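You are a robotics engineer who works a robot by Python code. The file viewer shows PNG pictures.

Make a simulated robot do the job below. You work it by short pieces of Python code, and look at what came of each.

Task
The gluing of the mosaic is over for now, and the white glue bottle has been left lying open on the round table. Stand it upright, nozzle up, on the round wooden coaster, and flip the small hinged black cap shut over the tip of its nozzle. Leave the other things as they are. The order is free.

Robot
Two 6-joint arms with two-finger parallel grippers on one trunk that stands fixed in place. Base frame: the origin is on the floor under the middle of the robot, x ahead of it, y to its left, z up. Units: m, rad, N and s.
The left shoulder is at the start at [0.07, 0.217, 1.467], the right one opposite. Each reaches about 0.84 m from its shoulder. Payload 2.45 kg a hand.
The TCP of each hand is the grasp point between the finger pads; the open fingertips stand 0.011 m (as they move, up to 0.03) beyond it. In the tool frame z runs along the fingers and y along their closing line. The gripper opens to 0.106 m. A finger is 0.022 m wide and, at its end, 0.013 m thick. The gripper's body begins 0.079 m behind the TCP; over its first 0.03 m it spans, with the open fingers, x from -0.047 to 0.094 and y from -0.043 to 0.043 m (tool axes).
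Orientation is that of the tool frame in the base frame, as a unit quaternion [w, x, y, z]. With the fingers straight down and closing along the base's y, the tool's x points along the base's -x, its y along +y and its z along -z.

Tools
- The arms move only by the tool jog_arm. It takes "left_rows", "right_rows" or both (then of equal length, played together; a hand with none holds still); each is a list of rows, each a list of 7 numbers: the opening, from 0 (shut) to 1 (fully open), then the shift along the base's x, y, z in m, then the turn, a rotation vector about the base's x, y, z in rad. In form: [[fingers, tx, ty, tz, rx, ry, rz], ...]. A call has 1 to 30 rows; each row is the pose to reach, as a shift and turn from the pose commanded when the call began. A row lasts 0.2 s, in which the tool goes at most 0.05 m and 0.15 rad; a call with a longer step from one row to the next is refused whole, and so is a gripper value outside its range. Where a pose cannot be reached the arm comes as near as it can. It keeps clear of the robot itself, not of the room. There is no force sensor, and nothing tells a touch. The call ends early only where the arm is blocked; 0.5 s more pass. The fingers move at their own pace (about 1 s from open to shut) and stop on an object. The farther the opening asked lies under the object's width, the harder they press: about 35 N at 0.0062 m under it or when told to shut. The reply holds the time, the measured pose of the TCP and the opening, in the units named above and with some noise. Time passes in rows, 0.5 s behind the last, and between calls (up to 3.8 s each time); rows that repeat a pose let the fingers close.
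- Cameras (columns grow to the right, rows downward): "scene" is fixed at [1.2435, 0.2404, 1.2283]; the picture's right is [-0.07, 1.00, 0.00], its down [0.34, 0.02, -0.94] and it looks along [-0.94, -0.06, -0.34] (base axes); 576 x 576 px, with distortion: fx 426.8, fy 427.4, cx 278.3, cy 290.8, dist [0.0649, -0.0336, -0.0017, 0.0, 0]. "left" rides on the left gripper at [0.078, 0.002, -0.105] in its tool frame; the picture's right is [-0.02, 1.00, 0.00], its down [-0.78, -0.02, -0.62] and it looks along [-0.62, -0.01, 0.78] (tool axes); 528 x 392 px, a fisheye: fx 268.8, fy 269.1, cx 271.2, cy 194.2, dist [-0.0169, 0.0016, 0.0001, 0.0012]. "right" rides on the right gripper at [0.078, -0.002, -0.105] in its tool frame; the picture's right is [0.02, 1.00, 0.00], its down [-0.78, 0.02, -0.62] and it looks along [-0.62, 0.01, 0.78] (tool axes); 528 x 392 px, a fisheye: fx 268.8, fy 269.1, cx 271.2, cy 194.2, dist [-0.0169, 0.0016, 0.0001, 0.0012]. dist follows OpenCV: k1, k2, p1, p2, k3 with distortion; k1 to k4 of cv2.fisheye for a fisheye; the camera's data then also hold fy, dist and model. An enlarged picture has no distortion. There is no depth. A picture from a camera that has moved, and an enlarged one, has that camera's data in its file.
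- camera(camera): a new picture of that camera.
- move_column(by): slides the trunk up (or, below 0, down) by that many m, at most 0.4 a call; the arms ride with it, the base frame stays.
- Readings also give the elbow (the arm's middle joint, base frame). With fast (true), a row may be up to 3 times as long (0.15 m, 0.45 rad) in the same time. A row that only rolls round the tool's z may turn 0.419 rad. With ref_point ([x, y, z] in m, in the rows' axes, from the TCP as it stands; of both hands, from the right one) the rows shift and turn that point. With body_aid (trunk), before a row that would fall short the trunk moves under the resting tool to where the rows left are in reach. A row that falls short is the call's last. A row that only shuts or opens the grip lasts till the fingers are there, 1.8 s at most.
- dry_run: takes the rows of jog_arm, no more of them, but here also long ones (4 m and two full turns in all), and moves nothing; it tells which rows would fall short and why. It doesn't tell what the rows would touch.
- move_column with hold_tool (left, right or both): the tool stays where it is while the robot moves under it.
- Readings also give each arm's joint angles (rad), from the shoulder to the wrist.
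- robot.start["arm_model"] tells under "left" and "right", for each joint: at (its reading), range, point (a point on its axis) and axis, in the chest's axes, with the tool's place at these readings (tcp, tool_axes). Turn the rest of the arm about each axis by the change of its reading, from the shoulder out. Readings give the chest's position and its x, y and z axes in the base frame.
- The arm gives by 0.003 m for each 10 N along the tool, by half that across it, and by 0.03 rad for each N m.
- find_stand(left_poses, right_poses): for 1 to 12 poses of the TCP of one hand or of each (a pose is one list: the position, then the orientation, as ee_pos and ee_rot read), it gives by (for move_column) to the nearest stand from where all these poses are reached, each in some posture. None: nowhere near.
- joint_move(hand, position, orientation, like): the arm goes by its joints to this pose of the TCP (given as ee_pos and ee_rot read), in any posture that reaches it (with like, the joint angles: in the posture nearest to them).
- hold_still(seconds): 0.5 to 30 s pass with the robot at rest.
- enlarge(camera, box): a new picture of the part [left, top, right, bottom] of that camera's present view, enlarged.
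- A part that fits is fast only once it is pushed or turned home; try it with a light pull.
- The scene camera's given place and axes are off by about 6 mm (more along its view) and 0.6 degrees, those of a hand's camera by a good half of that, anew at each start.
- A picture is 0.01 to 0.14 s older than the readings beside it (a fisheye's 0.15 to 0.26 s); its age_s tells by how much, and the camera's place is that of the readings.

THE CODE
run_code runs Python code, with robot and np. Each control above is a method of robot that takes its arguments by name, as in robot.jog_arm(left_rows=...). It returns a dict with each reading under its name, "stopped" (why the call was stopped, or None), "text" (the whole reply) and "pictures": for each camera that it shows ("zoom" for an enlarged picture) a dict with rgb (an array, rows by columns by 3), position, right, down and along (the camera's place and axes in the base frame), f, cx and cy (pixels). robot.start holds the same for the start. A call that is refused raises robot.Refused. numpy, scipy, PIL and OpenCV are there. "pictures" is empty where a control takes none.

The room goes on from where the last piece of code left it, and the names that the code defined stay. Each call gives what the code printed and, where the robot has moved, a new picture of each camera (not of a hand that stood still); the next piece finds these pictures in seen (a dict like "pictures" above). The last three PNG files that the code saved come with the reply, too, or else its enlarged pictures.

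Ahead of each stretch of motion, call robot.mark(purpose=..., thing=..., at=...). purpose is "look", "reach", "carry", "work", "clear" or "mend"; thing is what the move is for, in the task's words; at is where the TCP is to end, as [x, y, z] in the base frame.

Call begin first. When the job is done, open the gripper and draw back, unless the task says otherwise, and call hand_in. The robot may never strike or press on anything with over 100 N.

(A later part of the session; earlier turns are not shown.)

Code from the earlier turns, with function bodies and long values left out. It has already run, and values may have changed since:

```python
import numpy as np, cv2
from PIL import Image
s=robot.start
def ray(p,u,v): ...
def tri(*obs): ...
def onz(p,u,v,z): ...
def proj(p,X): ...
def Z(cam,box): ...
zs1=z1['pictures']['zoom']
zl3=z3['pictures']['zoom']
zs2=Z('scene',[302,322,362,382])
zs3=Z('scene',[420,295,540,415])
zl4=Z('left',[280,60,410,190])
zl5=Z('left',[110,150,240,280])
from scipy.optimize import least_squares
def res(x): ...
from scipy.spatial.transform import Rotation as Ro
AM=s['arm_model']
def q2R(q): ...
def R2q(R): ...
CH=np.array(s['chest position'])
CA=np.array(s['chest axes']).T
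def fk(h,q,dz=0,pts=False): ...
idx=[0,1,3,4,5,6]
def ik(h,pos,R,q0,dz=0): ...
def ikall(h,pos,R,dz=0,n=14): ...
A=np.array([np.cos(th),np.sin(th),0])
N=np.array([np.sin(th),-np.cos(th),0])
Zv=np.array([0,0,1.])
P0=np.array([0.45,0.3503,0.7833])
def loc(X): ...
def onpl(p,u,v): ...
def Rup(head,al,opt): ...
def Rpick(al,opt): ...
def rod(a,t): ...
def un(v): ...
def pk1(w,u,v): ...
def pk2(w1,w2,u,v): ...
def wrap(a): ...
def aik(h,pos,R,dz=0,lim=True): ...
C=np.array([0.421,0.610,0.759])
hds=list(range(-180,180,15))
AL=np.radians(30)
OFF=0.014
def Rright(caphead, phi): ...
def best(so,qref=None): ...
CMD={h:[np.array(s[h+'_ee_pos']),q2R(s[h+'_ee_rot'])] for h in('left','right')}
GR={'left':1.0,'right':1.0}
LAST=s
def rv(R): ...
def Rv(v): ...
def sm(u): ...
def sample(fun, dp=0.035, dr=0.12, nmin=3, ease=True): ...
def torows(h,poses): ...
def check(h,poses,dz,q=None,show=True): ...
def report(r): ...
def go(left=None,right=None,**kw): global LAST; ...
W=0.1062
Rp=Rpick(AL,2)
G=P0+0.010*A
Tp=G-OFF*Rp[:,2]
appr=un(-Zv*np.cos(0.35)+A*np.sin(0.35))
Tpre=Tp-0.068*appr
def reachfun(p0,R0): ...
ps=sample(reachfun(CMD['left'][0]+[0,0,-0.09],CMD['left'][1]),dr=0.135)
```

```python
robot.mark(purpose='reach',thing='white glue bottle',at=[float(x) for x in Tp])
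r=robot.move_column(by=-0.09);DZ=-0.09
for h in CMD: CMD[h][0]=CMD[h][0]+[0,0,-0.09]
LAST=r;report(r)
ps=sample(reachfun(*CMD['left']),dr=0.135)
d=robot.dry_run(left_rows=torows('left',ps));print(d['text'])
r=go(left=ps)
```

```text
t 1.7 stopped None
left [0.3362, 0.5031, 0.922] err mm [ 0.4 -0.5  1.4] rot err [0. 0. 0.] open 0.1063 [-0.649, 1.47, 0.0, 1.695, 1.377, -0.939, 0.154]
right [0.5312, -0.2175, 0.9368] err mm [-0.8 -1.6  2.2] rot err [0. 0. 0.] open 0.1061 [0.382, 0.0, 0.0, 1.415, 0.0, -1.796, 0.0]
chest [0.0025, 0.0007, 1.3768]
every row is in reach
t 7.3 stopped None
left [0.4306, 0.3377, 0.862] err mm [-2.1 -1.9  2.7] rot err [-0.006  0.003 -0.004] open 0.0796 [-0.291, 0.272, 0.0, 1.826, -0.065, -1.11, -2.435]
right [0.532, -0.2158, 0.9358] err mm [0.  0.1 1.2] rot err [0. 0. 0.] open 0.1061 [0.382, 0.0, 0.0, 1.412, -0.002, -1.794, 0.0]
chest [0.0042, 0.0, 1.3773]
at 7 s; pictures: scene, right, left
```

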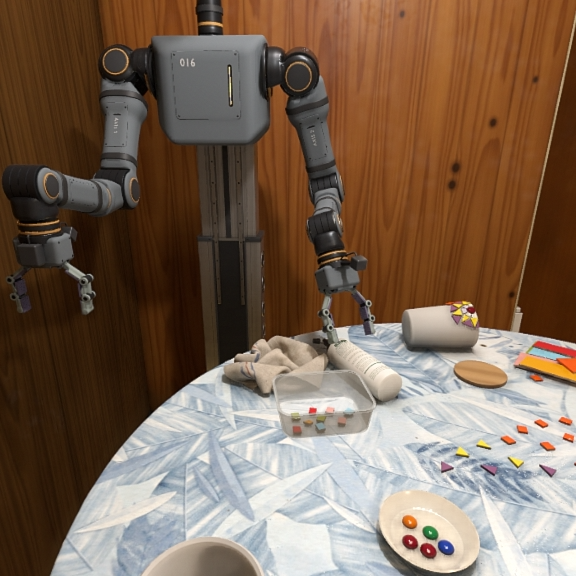

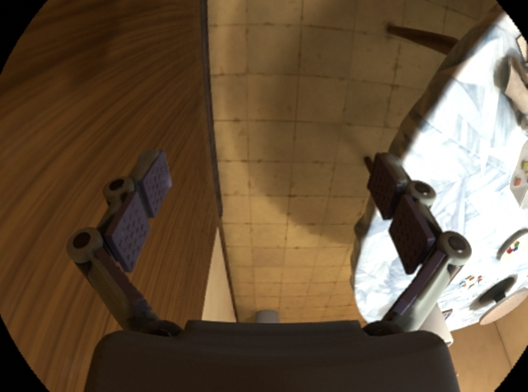

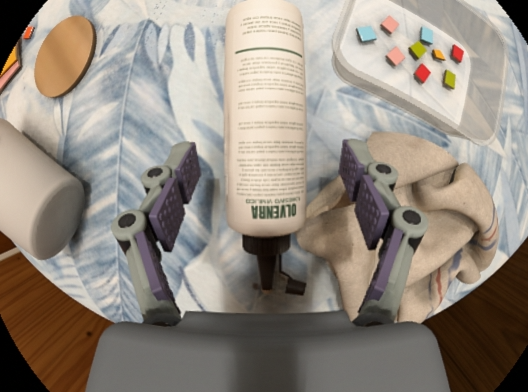

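```python
L1=seen['left'];S1=seen['scene']
zl6=Z('left',[180,0,350,240])
zl7=Z('left',[235,228,315,308])
zs5=Z('scene',[295,250,415,410])
```

```text
at 7 s; pictures: 017_zoom.png, 018_zoom.png, 019_zoom.png
```

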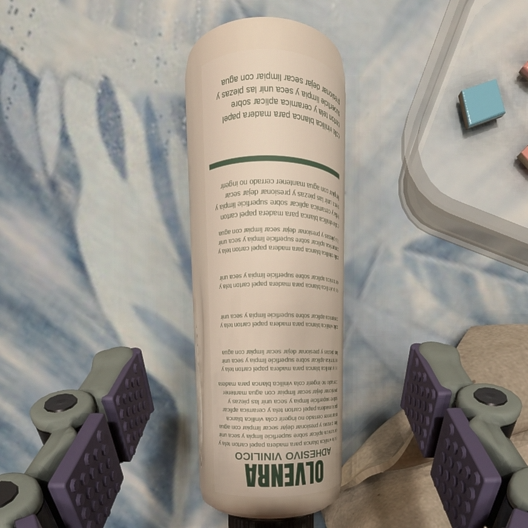

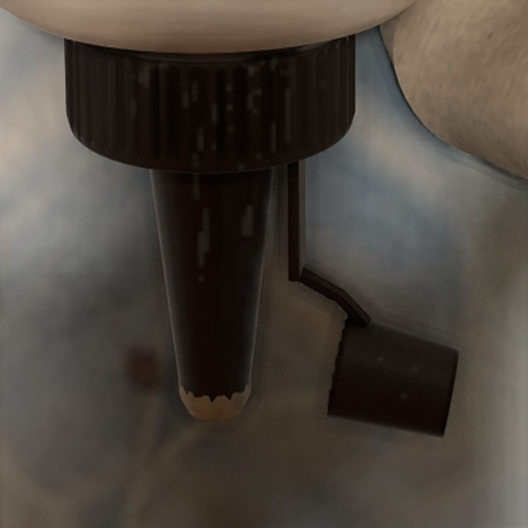

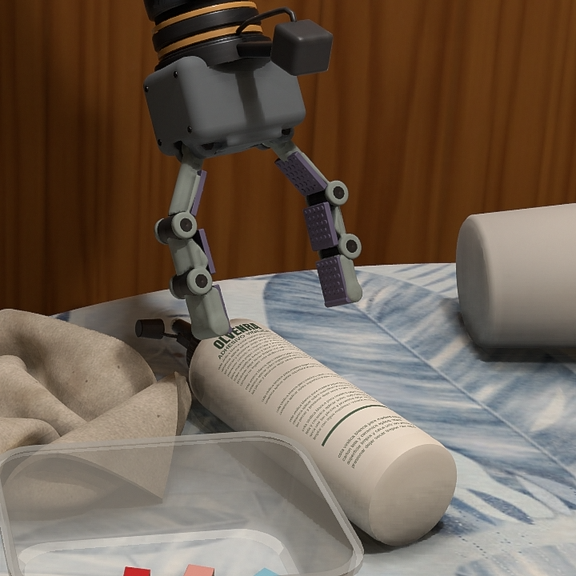

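```python
print(zl6['position'],zl6['f'],zl6['along'])
for u,v in [(186,80),(189,200),(194,330),(201,470),(343,70),(344,200),(343,330),(341,470)]:
    o,d=ray(zl6,u,v);n=un(np.cross(d,A));n*=np.sign(n@N);print((u,v),'signed dist',round((o-P0)@n,4),loc(onz(zl6,u,v,0.7833)))
print('tip',tri((zl7,214,413),(zl3,160,169)),tri((zl7,214,413),(zs2,203,167)))
print('hinge',tri((zl7,297,277),(zl3,198,268)),tri((zl7,297,277),(zs2,212,205)))
print('end',tri((zl7,451,393),(zl3,77,268)),tri((zl7,451,393),(zs2,107,184)))
print('bottom top pt',loc(onz(zl6,265,17,0.7833+0.026)))
print('coaster',tri((L1,65,56),(zl4,224,322)),tri((L1,65,56),(zs3,292,371)))
print('blue tile',tri((zl6,482,103),(zs1,263,448)),tri((zl6,482,103),(zl5,316,243)))
# fingertip check
for nm,a,b in [('pad tip n side',(410,343),(228,333)),('pad tip far side',(141,345),(327,307))]:
    print(nm,tri((zl6,*a),(zs5,*b)))
T=np.array(LAST['left_ee_pos']);Rt=q2R(LAST['left_ee_rot'])
for sy in(-1,1):
    for zz in(0.02,0.025,0.03):
        print(sy,zz,proj(zl6,T+Rt@[0.011,sy*0.0398,zz]),proj(zs5,T+Rt@[0.011,sy*0.0398,zz]))
```

```text
[0.445 0.346 0.991] 470.8 [-0.134 -0.071 -0.988]
(186, 80) signed dist -0.0346 [ 0.109 -0.035  0.   ]
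(189, 200) signed dist -0.0357 [ 0.064 -0.036  0.   ]
(194, 330) signed dist -0.0362 [ 0.011 -0.037  0.   ]
(201, 470) signed dist -0.036 [-0.05  -0.037  0.   ]
(343, 70) signed dist 0.0272 [0.111 0.027 0.   ]
(344, 200) signed dist 0.0275 [0.062 0.028 0.   ]
(343, 330) signed dist 0.0271 [0.01  0.027 0.   ]
(341, 470) signed dist 0.0261 [-0.051  0.026  0.   ]
tip (array([0.341, 0.289, 0.787]), [0.0021, 0.0021]) (array([0.338, 0.286, 0.781]), [0.0031, 0.0031])
hinge (array([0.363, 0.289, 0.788]), [0.0027, 0.0027]) (array([0.362, 0.287, 0.783]), [0.0029, 0.0029])
end (array([0.361, 0.264, 0.792]), [0.003, 0.003]) (array([0.36 , 0.262, 0.787]), [0.0026, 0.0026])
bottom top pt [ 0.113 -0.003  0.026]
coaster (array([0.427, 0.615, 0.756]), [0.0045, 0.0045]) (array([0.431, 0.605, 0.766]), [0.0017, 0.0017])
blue tile (array([0.588, 0.326, 0.765]), [0.0037, 0.0037]) (array([0.584, 0.328, 0.762]), [0.0051, 0.0051])
pad tip n side (array([0.471, 0.311, 0.842]), [0.0048, 0.0048])
pad tip far side (array([0.429, 0.376, 0.843]), [0.0107, 0.0107])
-1 0.02 [[146.222 362.782]] [[355.194 290.511]]
-1 0.025 [[149.876 354.756]] [[357.404 299.03 ]]
-1 0.03 [[153.335 347.158]] [[359.617 307.561]]
1 0.02 [[416.926 357.715]] [[241.5   318.643]]
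1 0.025 [[413.128 349.769]] [[243.722 327.532]]
1 0.03 [[409.534 342.25 ]] [[245.946 336.433]]
at 7 s; pictures: none, as the robot has not moved
```

```python
G=P0+0.013*A-0.0028*N+[0,0,0.001];Tp=G-OFF*Rp[:,2]
robot.mark(purpose='reach',thing='white glue bottle',at=[float(x) for x in Tp])
p0,R0=CMD['left'];g0=GR['left']
def f(u): return p0+(Tp-p0)*u-0.003*np.sin(np.pi*u)*0*N,Rp,g0
ps=sample(f,dp=0.02)
ps+= [(Tp,Rp,0.0572/W)]
r=go(left=ps)
zs6=Z('scene',[300,280,410,410])
```

```text
t 9.5 stopped None
left [0.4517, 0.3555, 0.7975] err mm [-1.9 -0.3  1.1] rot err [-0.005 -0.004 -0.002] open 0.0602 [-0.175, 0.237, 0.0, 1.517, -0.089, -0.906, -2.452]
right [0.532, -0.2157, 0.9358] err mm [0.  0.2 1.2] rot err [0. 0. 0.] open 0.1061 [0.382, 0.0, 0.0, 1.412, -0.002, -1.794, 0.0]
chest [0.0043, 0.0002, 1.3773]
at 9 s; pictures: scene, left, 021_zoom.png
```

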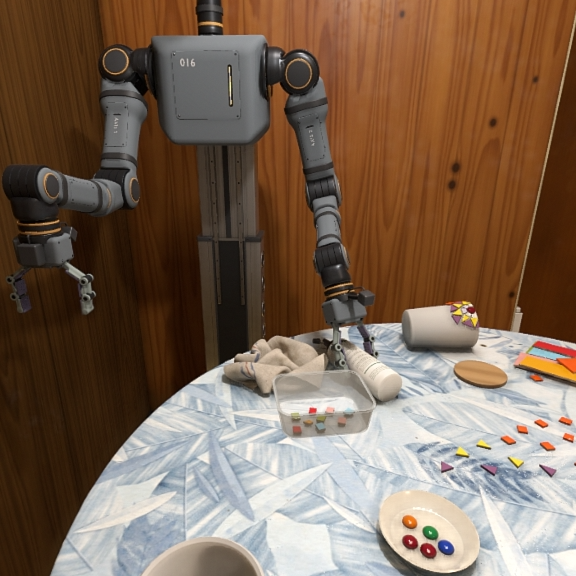

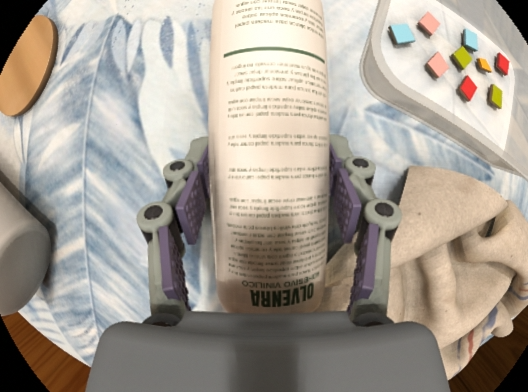

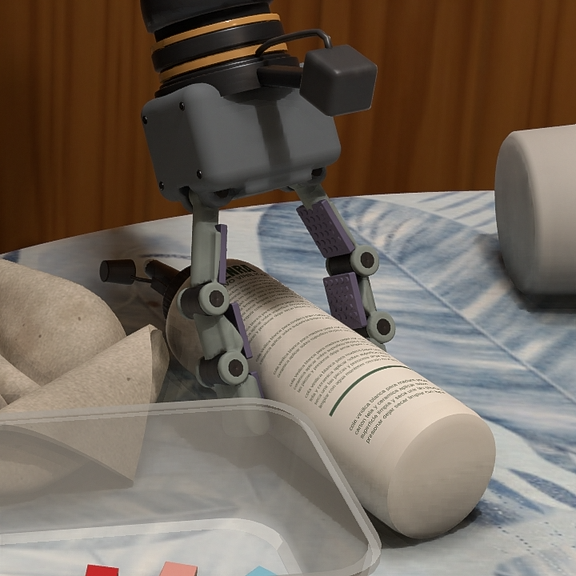

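```python
Gm=np.array([0.43,0.11,0.945]);Rm=Rup(np.radians(-90),AL,2)
gl=GR['left'];G0=CMD['left'][0]+OFF*CMD['left'][1][:,2];R0l=CMD['left'][1].copy()
def fl(u):
    w=sm((u-0.12)/0.88)*0.5+0.5*np.clip((u-0.12)/0.88,0,1)
    R=Rv(rv(Rm@R0l.T)*w)@R0l
    hz=sm((u-0.2)/0.8);vz=1-(1-min(1,u/0.8))**2
    Gp=G0+(Gm-G0)*np.array([hz,hz,vz])
    return Gp-OFF*R[:,2],R,gl
pl=sample(fl,dp=0.028,dr=0.115)
ql=check('left',pl,DZ)
axt=R0l.T@(-A)   # bottle axis in tool frame
for p,R,g in pl:
    a=R@axt;b=p+OFF*R[:,2]-0.097*a;print('bottom',b,'lowest %.3f'%(b[2]-0.031*np.sqrt(max(0,1-a[2]**2))),'axis',a)
ch=np.radians(10);nn=np.array([np.cos(ch),np.sin(ch),0]);tp=Gm+[0,0,0.141]
R1=Rright(ch,np.radians(10));Tr=tp+0.058*nn-0.065*R1[:,2]
p0r,R0r=[x.copy() for x in CMD['right']]
def fr(u):
    R=Rv(rv(R1@R0r.T)*u)@R0r
    return p0r+(Tr-p0r)*np.array([u,u**1.3,1-(1-u)**1.5]),R,1-sm(u/0.6)
pr=sample(fr,dp=0.028,dr=0.125)
qr=check('right',pr,DZ)
```

```text
0 [0.454 0.356 0.812] g0.54 [-0.167  0.246  0.     1.546 -0.08  -0.949 -2.458] marg 0.54 step 0.04
1 [0.454 0.356 0.839] g0.54 [-0.19   0.275  0.     1.652 -0.052 -1.032 -2.457] marg 0.55 step 0.11
2 [0.454 0.357 0.866] g0.54 [-0.171  0.344  0.     1.726  0.083 -1.173 -2.426] marg 0.58 step 0.14
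3 [0.455 0.353 0.886] g0.54 [-0.136  0.402  0.     1.761  0.218 -1.294 -2.375] marg 0.63 step 0.13
4 [0.454 0.343 0.9  ] g0.54 [-0.099  0.434  0.     1.778  0.329 -1.395 -2.32 ] marg 0.61 step 0.11
5 [0.453 0.33  0.912] g0.54 [-0.061  0.448  0.     1.783  0.426 -1.48  -2.26 ] marg 0.53 step 0.10
6 [0.452 0.315 0.922] g0.54 [-0.026  0.452  0.     1.779  0.515 -1.552 -2.197] marg 0.46 step 0.09
7 [0.45  0.297 0.931] g0.54 [ 0.006  0.448  0.     1.77   0.597 -1.61  -2.13 ] marg 0.40 step 0.08
8 [0.448 0.279 0.937] g0.54 [ 0.032  0.438  0.     1.756  0.676 -1.655 -2.062] marg 0.35 step 0.08
9 [0.446 0.26  0.943] g0.54 [ 0.052  0.424  0.     1.74   0.751 -1.687 -1.992] marg 0.32 step 0.08
10 [0.444 0.241 0.948] g0.54 [ 0.067  0.407  0.     1.722  0.825 -1.706 -1.922] marg 0.30 step 0.07
11 [0.442 0.221 0.951] g0.54 [ 0.075  0.388  0.     1.702  0.896 -1.714 -1.855] marg 0.29 step 0.07
12 [0.44  0.201 0.954] g0.54 [ 0.078  0.367  0.     1.681  0.964 -1.71  -1.791] marg 0.30 step 0.07
13 [0.438 0.182 0.955] g0.54 [ 0.075  0.344  0.     1.658  1.031 -1.696 -1.734] marg 0.31 step 0.07
14 [0.436 0.163 0.955] g0.54 [ 0.068  0.321  0.     1.632  1.095 -1.674 -1.684] marg 0.33 step 0.06
15 [0.433 0.146 0.954] g0.54 [ 0.057  0.298  0.     1.603  1.16  -1.646 -1.643] marg 0.36 step 0.06
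16 [0.431 0.131 0.953] g0.54 [ 0.045  0.279  0.     1.57   1.229 -1.613 -1.61 ] marg 0.39 step 0.07
17 [0.43  0.123 0.952] g0.54 [ 0.036  0.273  0.     1.541  1.289 -1.587 -1.593] marg 0.42 step 0.06
18 [0.43  0.122 0.952] g0.54 [ 0.033  0.276  0.     1.524  1.323 -1.576 -1.588] marg 0.43 step 0.03
bottom [0.542 0.411 0.799] lowest 0.768 axis [-0.849 -0.528  0.   ]
bottom [0.542 0.411 0.827] lowest 0.796 axis [-0.849 -0.528  0.   ]
bottom [0.54  0.414 0.846] lowest 0.815 axis [-0.825 -0.56   0.077]
bottom [0.536 0.412 0.856] lowest 0.826 axis [-0.79  -0.589  0.168]
bottom [0.531 0.403 0.862] lowest 0.832 axis [-0.75  -0.608  0.26 ]
bottom [0.524 0.39  0.865] lowest 0.836 axis [-0.704 -0.617  0.351]
bottom [0.518 0.373 0.866] lowest 0.838 axis [-0.654 -0.616  0.439]
bottom [0.51  0.354 0.866] lowest 0.840 axis [-0.6   -0.604  0.525]
bottom [0.502 0.332 0.865] lowest 0.840 axis [-0.542 -0.582  0.606]
bottom [0.494 0.309 0.864] lowest 0.841 axis [-0.482 -0.55   0.682]
bottom [0.486 0.285 0.862] lowest 0.841 axis [-0.421 -0.508  0.752]
bottom [0.477 0.259 0.86 ] lowest 0.842 axis [-0.358 -0.457  0.814]
bottom [0.469 0.232 0.858] lowest 0.842 axis [-0.295 -0.399  0.868]
bottom [0.46  0.205 0.855] lowest 0.843 axis [-0.232 -0.332  0.914]
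bottom [0.452 0.179 0.853] lowest 0.843 axis [-0.172 -0.259  0.951]
bottom [0.444 0.153 0.85 ] lowest 0.844 axis [-0.113 -0.18   0.977]
bottom [0.437 0.129 0.849] lowest 0.845 axis [-0.057 -0.096  0.994]
bottom [0.432 0.114 0.848] lowest 0.847 axis [-0.018 -0.031  0.999]
bottom [0.43  0.11  0.848] lowest 0.848 axis [0. 0. 1.]
0 [ 0.531 -0.212  0.943] g0.99 [ 0.424  0.011  0.     1.361  0.052 -1.828  0.041] marg 0.18 step 0.05
1 [ 0.529 -0.202  0.957] g0.93 [ 0.477  0.029  0.     1.319  0.151 -1.906  0.122] marg 0.10 step 0.10
2 [ 0.527 -0.19   0.97 ] g0.82 [ 0.524  0.041  0.     1.273  0.253 -1.97   0.21 ] marg 0.04 step 0.10
3 [ 0.524 -0.176  0.983] NO IK
4 [ 0.522 -0.161  0.996] NO IK
5 [ 0.52  -0.145  1.008] NO IK
6 [ 0.518 -0.128  1.019] NO IK
7 [ 0.516 -0.11   1.03 ] NO IK
8 [ 0.514 -0.092  1.04 ] NO IK
9 [ 0.512 -0.073  1.049] NO IK
10 [ 0.509 -0.053  1.058] NO IK
11 [ 0.507 -0.033  1.066] g0.00 [ 0.591  0.006  0.     1.067  1.2   -1.964  1.121] marg 0.04 step 0.95
12 [ 0.505 -0.012  1.073] g0.00 [ 0.555 -0.018  0.     1.084  1.279 -1.909  1.203] marg 0.10 step 0.08
13 [0.503 0.01  1.079] g0.00 [ 0.513 -0.047  0.     1.104  1.347 -1.845  1.275] marg 0.16 step 0.07
14 [0.501 0.031 1.083] g0.00 [ 0.467 -0.082  0.     1.124  1.402 -1.775  1.335] marg 0.23 step 0.07
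15 [0.499 0.048 1.085] g0.00 [ 0.43  -0.113  0.     1.137  1.437 -1.719  1.37 ] marg 0.29 step 0.06
16 [0.498 0.056 1.086] g0.00 [ 0.413 -0.129  0.     1.14   1.451 -1.692  1.382] marg 0.27 step 0.03
at 9 s; pictures: none, as the robot has not moved
```

```python
Tr=tp+0.058*nn-0.072*R1[:,2]
q0=np.array(LAST['right_joint angles']);q1=best(aik('right',Tr,R1,DZ))[0]
pa,Ra=fk('right',q0,DZ);pb,Rb=fk('right',q1,DZ)
def orth(R): return Ro.from_matrix(R).as_matrix()
def fr(u):
    p,R=fk('right',q0+(q1-q0)*u,DZ)
    p=p+(p0r-pa)*(1-u)+(Tr-pb)*u
    R=Rv(rv(R0r@orth(Ra).T)*(1-u)+rv(R1@orth(Rb).T)*u)@orth(R)
    return p,R,1-sm(u/0.6)
n=len(pl)
w=np.ones(n);w[0]=0.5;w[-1]=0.35;w[-2]=0.75;us=np.cumsum(w)/w.sum()
pr=[fr(u) for u in us]
check('right',pr,DZ)
d=robot.dry_run(left_rows=torows('left',pl),right_rows=torows('right',pr));print(d['text'])
if 'every row is in reach' in d['text']:
    robot.mark(purpose='carry',thing='white glue bottle',at=[float(x) for x in pl[-1][0]])
    r=go(left=pl,right=pr)
```

```text
0 [ 0.532 -0.205  0.933] g0.99 [ 0.395 -0.006  0.     1.375  0.037 -1.775  0.039] marg 0.23 step 0.04
1 [ 0.53  -0.184  0.931] g0.95 [ 0.396 -0.012  0.     1.361  0.121 -1.771  0.116] marg 0.24 step 0.08
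2 [ 0.529 -0.163  0.93 ] g0.86 [ 0.398 -0.018  0.     1.346  0.204 -1.766  0.194] marg 0.24 step 0.08
3 [ 0.526 -0.142  0.931] g0.74 [ 0.399 -0.024  0.     1.332  0.288 -1.762  0.271] marg 0.25 step 0.08
4 [ 0.524 -0.121  0.934] g0.61 [ 0.401 -0.031  0.     1.318  0.371 -1.758  0.349] marg 0.25 step 0.08
5 [ 0.522 -0.101  0.938] g0.47 [ 0.402 -0.037  0.     1.304  0.455 -1.753  0.427] marg 0.25 step 0.08
6 [ 0.519 -0.082  0.944] g0.33 [ 0.403 -0.043  0.     1.29   0.538 -1.749  0.505] marg 0.26 step 0.08
7 [ 0.516 -0.064  0.952] g0.20 [ 0.405 -0.049  0.     1.276  0.622 -1.745  0.583] marg 0.26 step 0.08
8 [ 0.514 -0.047  0.961] g0.10 [ 0.406 -0.055  0.     1.262  0.705 -1.74   0.662] marg 0.27 step 0.08
9 [ 0.511 -0.03   0.971] g0.03 [ 0.407 -0.062  0.     1.248  0.789 -1.736  0.74 ] marg 0.27 step 0.08
10 [ 0.509 -0.015  0.982] g0.00 [ 0.409 -0.068  0.     1.234  0.872 -1.732  0.819] marg 0.28 step 0.08
11 [ 0.506 -0.002  0.995] g0.00 [ 0.41  -0.074  0.     1.221  0.956 -1.727  0.898] marg 0.28 step 0.08
12 [0.504 0.01  1.008] g0.00 [ 0.411 -0.081  0.     1.207  1.039 -1.723  0.977] marg 0.28 step 0.08
13 [0.503 0.021 1.022] g0.00 [ 0.412 -0.087  0.     1.193  1.123 -1.718  1.056] marg 0.29 step 0.08
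14 [0.501 0.031 1.037] g0.00 [ 0.413 -0.093  0.     1.18   1.207 -1.713  1.136] marg 0.29 step 0.08
15 [0.5   0.038 1.053] g0.00 [ 0.414 -0.1    0.     1.166  1.29  -1.708  1.215] marg 0.30 step 0.08
16 [0.5   0.044 1.068] g0.00 [ 0.415 -0.106  0.     1.153  1.374 -1.703  1.295] marg 0.30 step 0.08
17 [0.5   0.048 1.08 ] g0.00 [ 0.416 -0.111  0.     1.143  1.436 -1.7    1.354] marg 0.29 step 0.06
18 [0.5   0.049 1.086] g0.00 [ 0.416 -0.113  0.     1.138  1.465 -1.698  1.382] marg 0.29 step 0.03
every row is in reach
t 14.4 stopped None
left [0.4281, 0.1213, 0.9551] err mm [-1.9 -0.8  3.1] rot err [ 0.003  0.001 -0.001] open 0.0602 [0.007, 0.283, 0.0, 1.571, 1.328, -1.573, -1.567]
right [0.4975, 0.0475, 1.0874] err mm [-2.1 -1.7  1.4] rot err [-0.003 -0.001 -0.002] open 0.0003 [0.389, -0.113, 0.0, 1.197, 1.464, -1.703, 1.41]
chest [0.0043, 0.0009, 1.377]
at 14 s; pictures: scene, right, left
```

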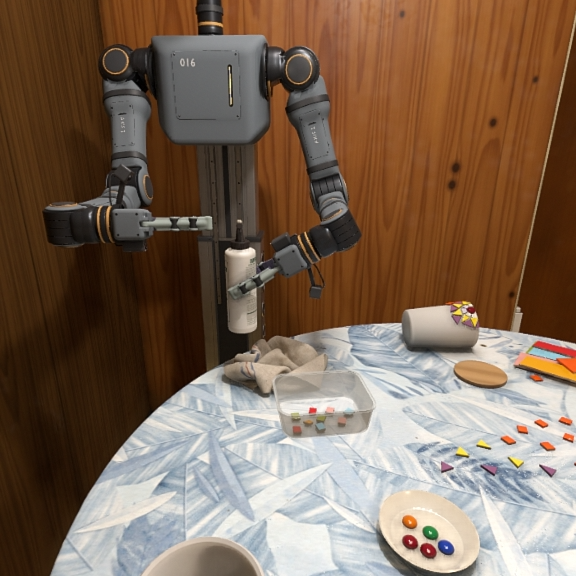

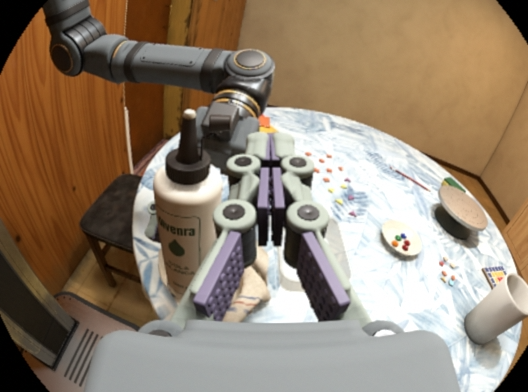

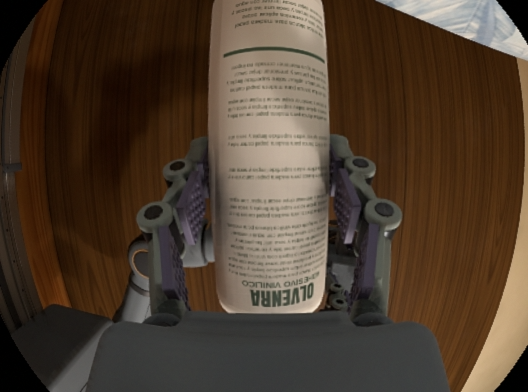

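```python
zr2=Z('right',[165,95,295,225])
zr3=Z('right',[170,100,250,180])
zs7=Z('scene',[170,185,270,285])
```

```text
at 14 s; pictures: 026_zoom.png, 027_zoom.png, 028_zoom.png
```

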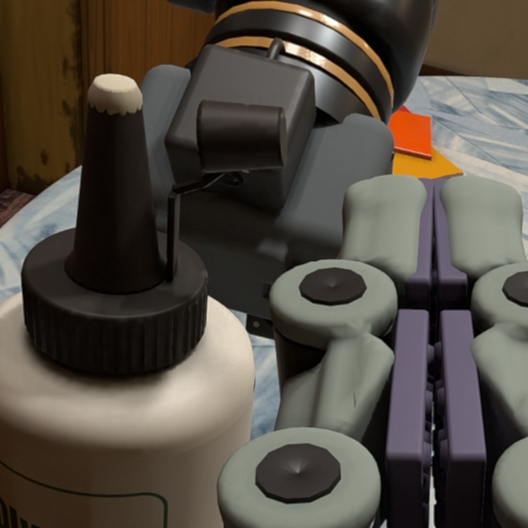

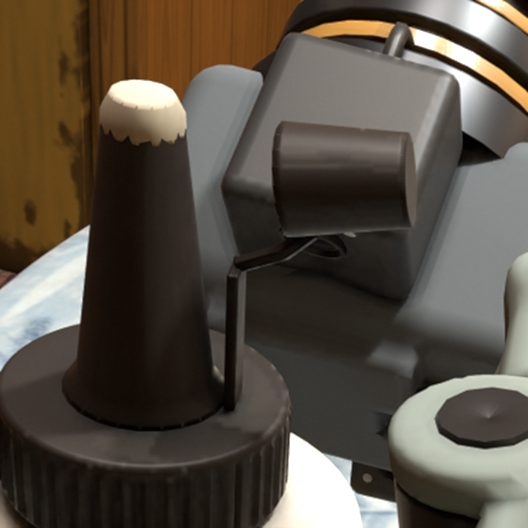

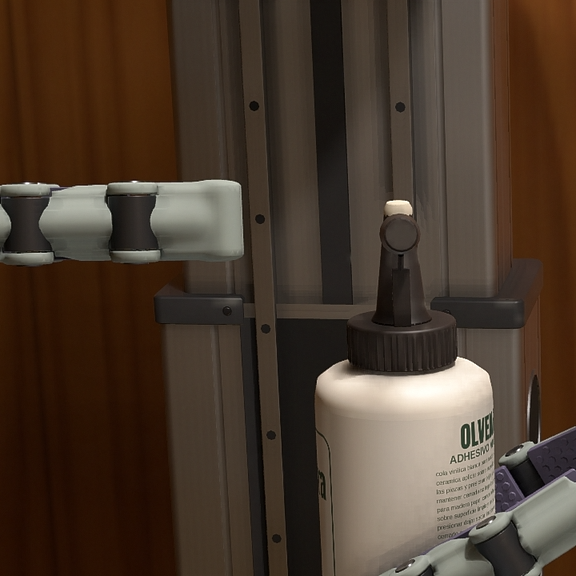

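```python
TR=np.array(LAST['right_ee_pos']);RR=q2R(LAST['right_ee_rot'])
zr4=Z('right',[215,120,325,230])
for P in [(0.011,0,0.03),(0.011,0.013,0.03),(-0.011,0.013,0.03),(0.011,-0.013,0.03),(0.011,0,0.0),(0.011,0,-0.03)]:
    X=TR+RR@np.array(P);print(P,proj(zr4,X)[0],proj(zr2,X)[0],proj(zs7,X)[0])
print(zs7['f'],zr2['f'],zr3['f'],zr4['f'])
def tl(X): return RR.T@(np.array(X)-TR)
for nm,a,b in [('tip',(139,93),(397,203)),('cap end',(410,180),(400,235)),('hinge',(237,268),(401,268)),('postbase',(231,406),(402,322))]:
    X,e=tri((zr3,*a),(zs7,*b));print(nm,X,e,(tl(X)*1000).round(1))
```

```text
(0.011, 0, 0.03) [276.927 106.178] [441.111 205.96 ] [261.753 165.806]
(0.011, 0.013, 0.03) [386.316 108.448] [528.467 207.773] [259.994 165.53 ]
(-0.011, 0.013, 0.03) [372.621 262.247] [517.531 330.594] [262.905 238.835]
(0.011, -0.013, 0.03) [167.288 103.902] [353.557 204.143] [263.454 166.073]
(0.011, 0, 0.0) [277.877 245.613] [441.87 317.31] [163.252 167.236]
(0.011, 0, -0.03) [279.274 450.646] [442.986 481.045] [ 63.98  168.677]
2467.7 987.6 1569.4 1236.7
tip [0.425 0.11  1.081] [0.0067, 0.0067] [  4.7 -60.5  74.3]
cap end [0.457 0.116 1.077] [0.0066, 0.0066] [ -5.4 -29.9  74.8]
hinge [0.436 0.113 1.061] [0.0062, 0.0062] [-17.3 -52.6  75.3]
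postbase [0.436 0.113 1.042] [0.0053, 0.0053] [-36.4 -56.1  75.1]
at 14 s; pictures: 029_zoom.png
```

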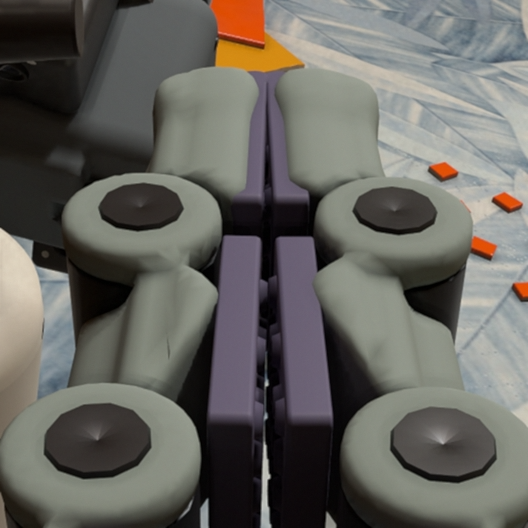

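```python
def corr(p,x):
    # x: rot(3) and shift(3) in the camera's own axes
    B=np.stack([p['right'],p['down'],p['along']],1);B2=B@Rv(x[:3])
    q=dict(p);q['right'],q['down'],q['along']=B2.T;q['position']=np.array(p['position'])+B@x[3:6];return q
pairs=[('tip',(139,93),(397,203)),('cap end',(410,180),(400,235)),('hinge',(237,268),(401,268)),('postbase',(231,406),(402,322))]
def resid(x,full=False):
    cr,cs=x[:6],x[6:12];y1,y2,z1,z2,xt,zt=x[12:18];Xs=x[18:].reshape(-1,3)
    R4,R3,S7=corr(zr4,cr),corr(zr3,cr),corr(zs7,cs);w=lambda P:TR+RR@np.array(P)
    o=[]
    for P,uv in [((xt,-y1,z1),(141,207)),((xt,y1,z1),(395,208)),((xt,-y2,z2),(98,440)),((xt,y2,z2),(443,440))]: o+=list((proj(R4,w(P))[0]-uv)/2)
    o+=list((proj(R4,w((0.011,0,zt-0.001)))[0]-(267,72))/[2,6])
    for P,uv in [((xt,y1,z1),(133,183)),((xt,y2,z2),(28,184)),((-xt,y1,z1),(134,263)),((0,0.008,zt),(243,221))]: o+=list((proj(S7,w(P))[0]-uv)/1.5)
    for (nm,a,b),X in zip(pairs,Xs):
        o+=list((proj(R3,X)[0]-a)/4)+list((proj(S7,X)[0]-b)/1.5)
    o+=list(cr[:3]/0.006)+list(cr[3:]/0.003)+list(cs[:3]/0.01)+list(cs[3:]/[0.005,0.005,0.01])+[(zt-0.0295)/0.001,(xt-0.012)/0.001]
    return np.array(o)
x0=np.r_[np.zeros(12),0.013,0.014,-0.003,-0.035,0.012,0.03,np.array([tri((zr3,*a),(zs7,*b))[0] for n_,a,b in pairs]).ravel()]
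rr=least_squares(resid,x0,x_scale=0.001);x=rr.x
print(rr.fun.round(1));print('right',x[:6]*1000,'scene',x[6:12]*1000,'finger',x[12:18]*1000)
CR,CS=x[:6].copy(),x[6:12].copy()
PT={}
for (nm,a,b),X in zip(pairs,x[18:].reshape(-1,3)): PT[nm]=X;print(nm,X*1000,tl(X)*1000)
# cap outline in its swing plane
ch=np.arctan2(*(PT['cap end']-PT['tip'])[[1,0]]);print('cap heading',np.degrees(ch))
nn=np.array([np.cos(ch),np.sin(ch),0]);hh=np.cross(Zv,nn)
def inpl(p,u,v,org):
    o,d=ray(p,u,v);X=o+d*((org-o)@hh)/(d@hh);return np.array([(X-org)@nn,X[2]-org[2]])*1000
R3=corr(zr3,CR)
for nm,uv in dict(tip=(139,93),end=(410,180),endtop=(405,140),endbot=(412,222),mouth=(283,179),mouthtop=(285,128),mouthbot=(288,228),base=(231,406),nozbase=(143,395)).items():
    v=inpl(R3,*uv,PT['hinge']);print(nm,v,'r %.1f ang %.1f'%(np.linalg.norm(v),np.degrees(np.arctan2(v[1],v[0]))))
# back of finger
R4=corr(zr4,CR)
for uv in [(153,105),(155,135),(380,105),(64,215)]:
    o,d=ray(R4,*uv);o=tl(o);d=RR.T@d;print(uv,[(o+d*(xx-o[0])/d[0])*1000 for xx in (0.009,0.006)])
```

```text
[ 0.2 -0.1  0.2  0.8 -0.1 -0.8 -0.1  0.6 -0.  -0.6 -0.5 -0.3 -0.6  0.   1.4  0.2 -0.   0.  -0.   0.5  0.2 -0.6 -0.   0.5  0.2 -0.5 -0.  -0.  -0.   0.  -0.
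 -1.4 -0.7  1.2 -0.1  0.3  1.5  0.2  1.3  2.   0.3  0.4  0.1  0.6 -0.3 -1.1 -0.4  0.3]
right [-0.467  1.731  9.032  0.626  3.89   5.856] scene [  3.256   4.44    0.842   3.151  -1.506 -10.83 ] finger [ 11.672  12.408  -3.828 -35.362  12.283  29.143]
tip [ 426.346  114.443 1081.63 ] [  4.728 -58.677  78.18 ]
cap end [ 457.633  120.027 1076.852] [ -5.495 -28.208  78.325]
hinge [ 437.77   116.804 1061.459] [-17.16  -50.696  78.607]
postbase [ 437.698  116.23  1042.282] [-36.017 -54.193  78.112]
cap heading 10.11934787506776
tip [-11.735  20.288] r 23.4 ang 120.0
end [20.073 15.515] r 25.4 ang 37.7
endtop [19.021 20.379] r 27.9 ang 47.0
endbot [20.826 10.155] r 23.2 ang 26.0
mouth [ 5.094 12.812] r 13.8 ang 68.3
mouthtop [ 5.039 19.218] r 19.9 ang 75.3
mouthbot [5.981 6.551] r 8.9 ang 47.6
base [ -0.237 -20.412] r 20.4 ang -90.7
nozbase [-11.657 -20.837] r 23.9 ang -119.2
(153, 105) [array([  9.   , -12.553,  22.755]), array([  6.   , -13.082,  28.635])]
(155, 135) [array([  9.   , -11.876,  15.911]), array([  6.   , -12.372,  21.467])]
(380, 105) [array([ 9.   , 12.549, 23.415]), array([ 6.   , 13.211, 29.326])]
(64, 215) [array([  9.   , -19.493,  -0.15 ]), array([  6.   , -20.351,   4.644])]
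at 14 s; pictures: none, as the robot has not moved
```

```python
H=PT['hinge'].copy();eR=TR-CMD['right'][0]
def capose(phi,gap,slide=0.0,back=0.0):
    R=Rright(ch,phi);a=phi+np.radians(27.5)
    F=H+0.0254*(np.cos(a)*nn+np.sin(a)*Zv)
    return F+R[:,1]*(0.013+gap)-R[:,2]*(0.019+back)+R[:,0]*slide-eR,R,0.0
pS,RS,_=capose(np.radians(10),0.004)
p0,R0=[v.copy() for v in CMD['right']]
print(p0,pS,R0.T@(pS-p0))
dl=R0.T@(pS-p0)
ps=[]
for u in (0.15,0.42,0.7,0.92):
    ps.append((p0+R0@(dl*np.array([u,u*u,min(1,u*1.08)])),Rv(rv(RS@R0.T)*u)@R0,0.0))
ps.append(capose(np.radians(10),0.0025))
for ph in (14,20,27,34,41,48,55,62,69,75,81,86,89): ps.append(capose(np.radians(ph),0.0005))
check('right',ps,DZ)
d=robot.dry_run(right_rows=torows('right',ps));print(d['text'])
if 'every row is in reach' in d['text']:
    robot.mark(purpose='work',thing='small hinged black cap',at=[float(x) for x in ps[-1][0]])
    r=go(right=ps)
    zr5=Z('right',[170,70,310,210]);zs8=Z('scene',[190,175,290,275])
```

```text
[0.5   0.049 1.086] [0.48  0.106 1.078] [-0.006 -0.011  0.06 ]
0 [0.498 0.059 1.085] g0.00 [ 0.412 -0.134  0.     1.138  1.446 -1.689  1.379] marg 0.27 step 0.06
1 [0.493 0.076 1.083] g0.00 [ 0.401 -0.172  0.     1.141  1.41  -1.675  1.373] marg 0.23 step 0.04
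2 [0.487 0.093 1.081] g0.00 [ 0.383 -0.211  0.     1.15   1.372 -1.661  1.367] marg 0.19 step 0.04
3 [0.481 0.106 1.079] g0.00 [ 0.366 -0.243  0.     1.159  1.342 -1.651  1.361] marg 0.16 step 0.03
4 [0.478 0.106 1.078] g0.00 [ 0.354 -0.245  0.     1.173  1.339 -1.653  1.363] marg 0.16 step 0.01
5 [0.475 0.105 1.08 ] g0.00 [ 0.34  -0.247  0.     1.198  1.336 -1.658  1.304] marg 0.15 step 0.06
6 [0.473 0.105 1.083] g0.00 [ 0.329 -0.251  0.     1.223  1.333 -1.663  1.213] marg 0.15 step 0.09
7 [0.47  0.104 1.087] g0.00 [ 0.316 -0.254  0.     1.251  1.33  -1.668  1.105] marg 0.15 step 0.11
8 [0.466 0.104 1.09 ] g0.00 [ 0.301 -0.258  0.     1.28   1.327 -1.674  0.997] marg 0.14 step 0.11
9 [0.462 0.103 1.093] g0.00 [ 0.286 -0.262  0.     1.308  1.323 -1.68   0.887] marg 0.14 step 0.11
10 [0.458 0.102 1.095] g0.00 [ 0.27  -0.266  0.     1.336  1.32  -1.686  0.776] marg 0.14 step 0.11
11 [0.454 0.102 1.096] g0.00 [ 0.253 -0.269  0.     1.363  1.316 -1.692  0.663] marg 0.13 step 0.11
12 [0.45  0.101 1.097] g0.00 [ 0.236 -0.273  0.     1.388  1.313 -1.698  0.549] marg 0.13 step 0.11
13 [0.445 0.1   1.098] g0.00 [ 0.219 -0.276  0.     1.411  1.31  -1.704  0.432] marg 0.13 step 0.12
14 [0.441 0.099 1.098] g0.00 [ 0.205 -0.278  0.     1.429  1.307 -1.708  0.331] marg 0.12 step 0.10
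15 [0.437 0.099 1.097] g0.00 [ 0.19  -0.281  0.     1.446  1.305 -1.712  0.228] marg 0.12 step 0.10
16 [0.434 0.098 1.097] g0.00 [ 0.179 -0.282  0.     1.459  1.303 -1.716  0.142] marg 0.12 step 0.09
17 [0.432 0.098 1.096] g0.00 [ 0.172 -0.283  0.     1.466  1.302 -1.718  0.089] marg 0.12 step 0.05
right hand would fall short: row 3, 4, 5, 6, 7, 8, 9, 10, 11, 12, 13, 14, 15, 16, 17, 18 (row 3: the arm would meet the robot's body; short by 0.013 m and 0.0 rad; the last pose is in reach with the trunk moved by -0.5 m; with body_aid the robot looks for a place from which the rows are in reach)
at 14 s; pictures: scene
```

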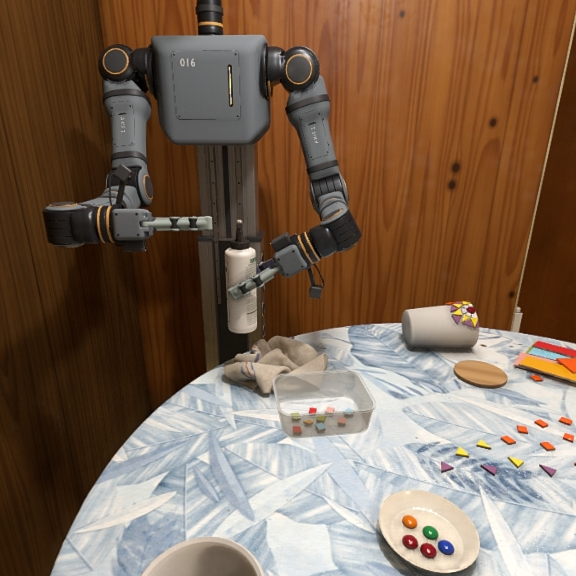

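```python
H0=PT['hinge'].copy()
for sh in ([0,-0.045,0],[0,-0.055,0],[0.015,-0.055,0],[0.015,-0.065,0],[0,-0.075,0]):
    H=H0+sh
    ps=[capose(np.radians(ph),0.0005) for ph in (10,20,30,40,50,60,70,80,90)]+[capose(np.radians(93),-0.006)]
    pl=[(CMD['left'][0]+sh,CMD['left'][1],GR['left'])]*len(ps)
    d=robot.dry_run(left_rows=torows('left',pl),right_rows=torows('right',ps));print(sh,d['text'],check('right',ps,DZ,show=False))
```

```text
[0, -0.045, 0] every row is in reach [ 0.158 -0.157  0.     1.49   1.428 -1.734  0.027]
[0, -0.055, 0] every row is in reach [ 0.157 -0.129  0.     1.496  1.456 -1.737  0.032]
[0.015, -0.055, 0] every row is in reach [ 0.21  -0.122  0.     1.43   1.462 -1.73   0.019]
[0.015, -0.065, 0] every row is in reach [ 0.209 -0.096  0.     1.434  1.489 -1.734  0.022]
[0, -0.075, 0] every row is in reach [ 0.156 -0.073  0.     1.503  1.514 -1.742  0.038]
at 14 s; pictures: scene
```

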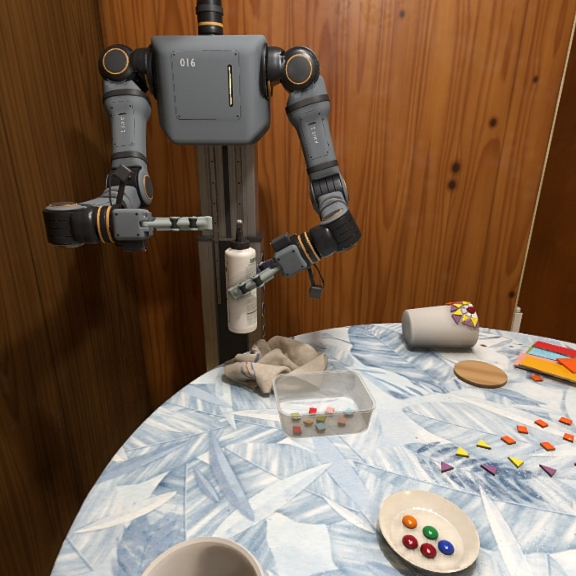

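```python
sh=np.array([0.010,-0.056,0]);H=H0+sh
TL0=np.array(LAST['left_ee_pos']);RL0=q2R(LAST['left_ee_rot'])
pS,RS,_=capose(np.radians(10),0.003)
p0,R0=[v.copy() for v in CMD['right']];pL,RL=[v.copy() for v in CMD['left']]
us=(0.15,0.45,0.75,0.93,1.0)
pr=[(p0+(pS-p0)*u*u,Rv(rv(RS@R0.T)*u)@R0,0.0) for u in us]
pl=[(pL+sh*u,RL,GR['left']) for u in us]
robot.mark(purpose='reach',thing='small hinged black cap',at=[float(x) for x in pS])
r=go(left=pl,right=pr)
zr5=Z('right',[160,110,300,250]);zs8=Z('scene',[165,185,265,285])
```

```text
t 16.0 stopped None
left [0.4385, 0.0643, 0.953] err mm [-1.5 -1.8  1. ] rot err [ 0.002 -0.    -0.   ] open 0.0602 [0.04, 0.105, 0.0, 1.564, 1.15, -1.587, -1.545]
right [0.4865, 0.049, 1.0798] err mm [-2.1 -1.1  1.5] rot err [-0.003 -0.001 -0.002] open 0.0003 [0.349, -0.119, 0.0, 1.227, 1.457, -1.705, 1.4]
chest [0.0045, 0.0006, 1.377]
at 16 s; pictures: scene, right, left, 039_zoom.png, 040_zoom.png
```

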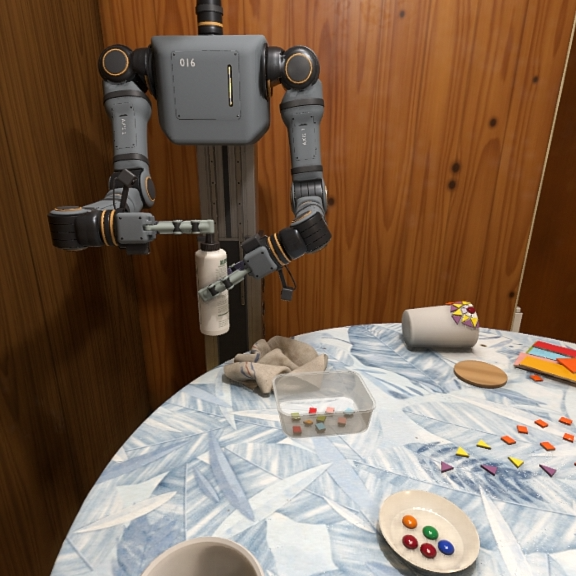

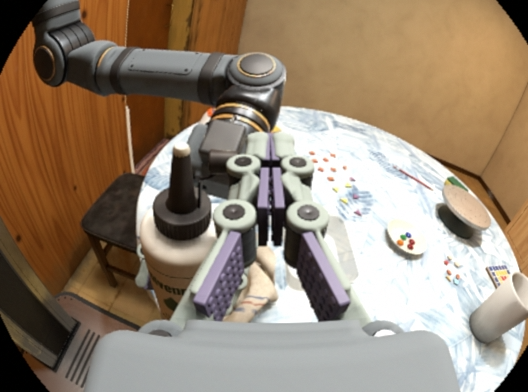

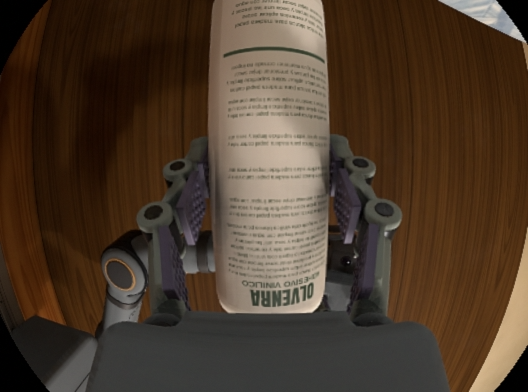

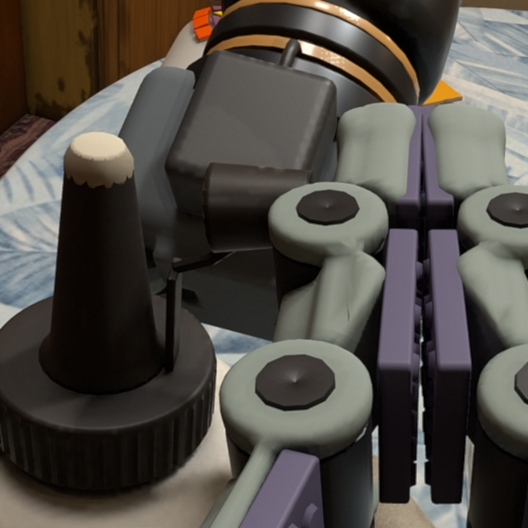

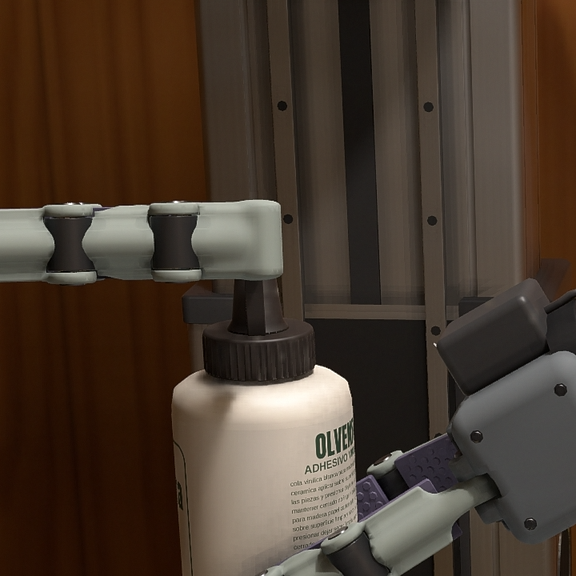

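```python
R5=corr(zr5,CR);S8=corr(zs8,CS)
Hn_=H0+(np.array(LAST['left_ee_pos'])-TL0)
print('H by left reading',Hn_*1000,'H used',H*1000)
print('pred hinge px',proj(R5,Hn_),'tip',proj(R5,Hn_+PT['tip']-H0),'postbase',proj(R5,Hn_+PT['postbase']-H0),proj(S8,Hn_+PT['postbase']-H0))
print('postbase tri',tri((R5,170,369),(S8,256,332))[0]*1000,(Hn_+PT['postbase']-H0)*1000)
for nm,uv in dict(tip=(97,146),hinge=(175,266),base=(170,369)).items(): print(nm,inpl(R5,*uv,Hn_))
TR=np.array(LAST['right_ee_pos']);RR=q2R(LAST['right_ee_rot'])
print('face in tool',tl(Hn_+PT['cap end']-H0)*1000,'fingertip px',proj(S8,TR+RR@[0,0.008,0.0291]))
```

```text
H by left reading [ 448.17    59.804 1059.359] H used [ 447.77    60.804 1061.459]
pred hinge px [[174.761 276.786]] tip [[ 95.035 153.711]] postbase [[170.308 368.176]] [[257.384 334.266]]
postbase tri [ 448.2   58.7 1040.8] [ 448.098   59.23  1040.182]
tip [-11.437  21.289]
hinge [-0.013  2.121]
base [ -0.321 -19.898]
face in tool [ -2.18  -16.376  17.039] fingertip px [[284.602 238.391]]
at 16 s; pictures: none, as the robot has not moved
```

```python
H=Hn_+[0,-0.0005,0.0008];eR=TR-CMD['right'][0]
ps=[capose(np.radians(ph),0.0005) for ph in (13,19,26,33,40,47,54,61,68,75,81,86,89)]
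d=robot.dry_run(right_rows=torows('right',ps));print(d['text'])
if 'every row is in reach' in d['text']:
    robot.mark(purpose='work',thing='small hinged black cap',at=[float(x) for x in ps[-1][0]])
    r=go(right=ps)
    zr6=Z('right',[160,110,300,250]);zs9=Z('scene',[165,185,265,285])
```

```text
every row is in reach
t 19.2 stopped None
left [0.4383, 0.0644, 0.9528] err mm [-1.7 -1.7  0.8] rot err [ 0.    -0.004  0.001] open 0.0602 [0.038, 0.106, 0.0, 1.564, 1.15, -1.583, -1.548]
right [0.4407, 0.0393, 1.0968] err mm [-2.  -0.4  1.9] rot err [ 0.003 -0.    -0.004] open 0.0003 [0.178, -0.119, 0.0, 1.501, 1.473, -1.735, 0.126]
chest [0.0041, 0.0006, 1.377]
at 19 s; pictures: scene, right, 044_zoom.png, 045_zoom.png
```

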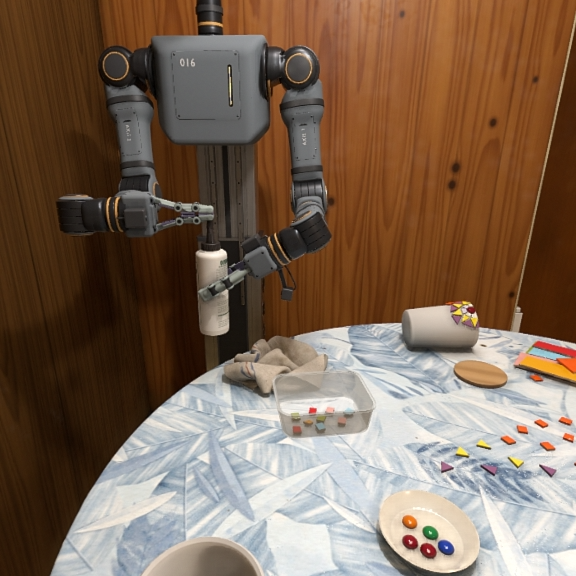

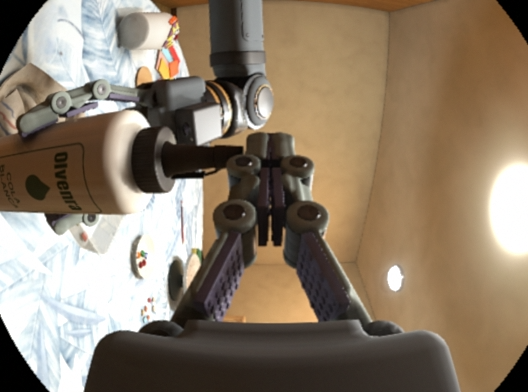

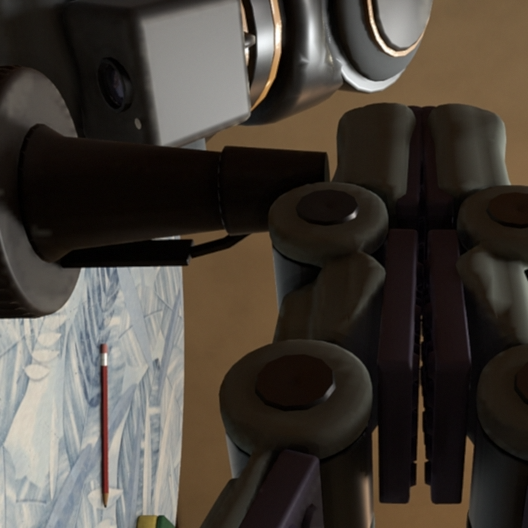

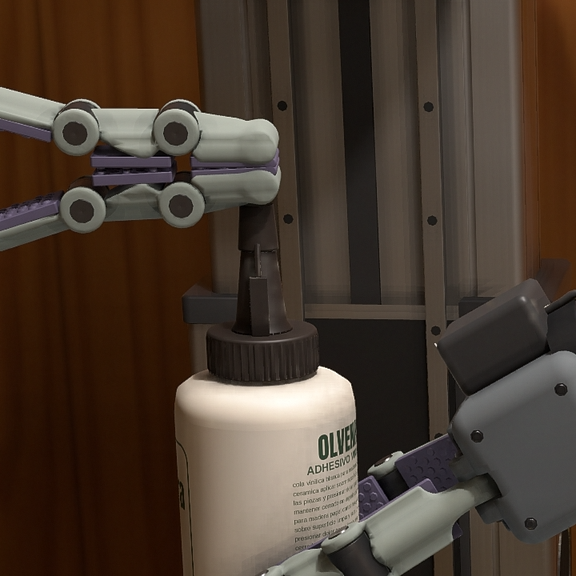

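```python
zr7=Z('right',[175,125,255,205])
def gam(p,name,g=0.5,pts=None):
    im=(255*(p['rgb']/255.)**g).astype(np.uint8)
    im=cv2.resize(im,None,fx=1.6,fy=1.6,interpolation=cv2.INTER_CUBIC)
    if pts is not None:
        for u,v in pts: cv2.circle(im,(int(round(u*1.6)),int(round(v*1.6))),3,(0,255,0),-1)
    Image.fromarray(im).save(name)
Hc=H+(np.array(LAST['left_ee_pos'])-TL0)-(Hn_-H0)
def cappts(Hc,deg):
    c,s_=np.cos(np.radians(deg)),np.sin(np.radians(deg))
    P=[(0,0),(-0.2,-20.4),(-11.7,-20.8)]+[(c*a-s_*b,s_*a+c*b) for a,b in [(20.07,15.5),(19.0,21.3),(21.1,9.7),(5.1,12.8),(4.0,19.0),(6.2,6.6)]]
    return [Hc+a*1e-3*nn+b*1e-3*Zv for a,b in P]
gam(zr7,'cap1.png',0.45,proj(corr(zr7,CR),cappts(Hc,79.8)))
```

```text
at 19 s; pictures: cap1.png
```

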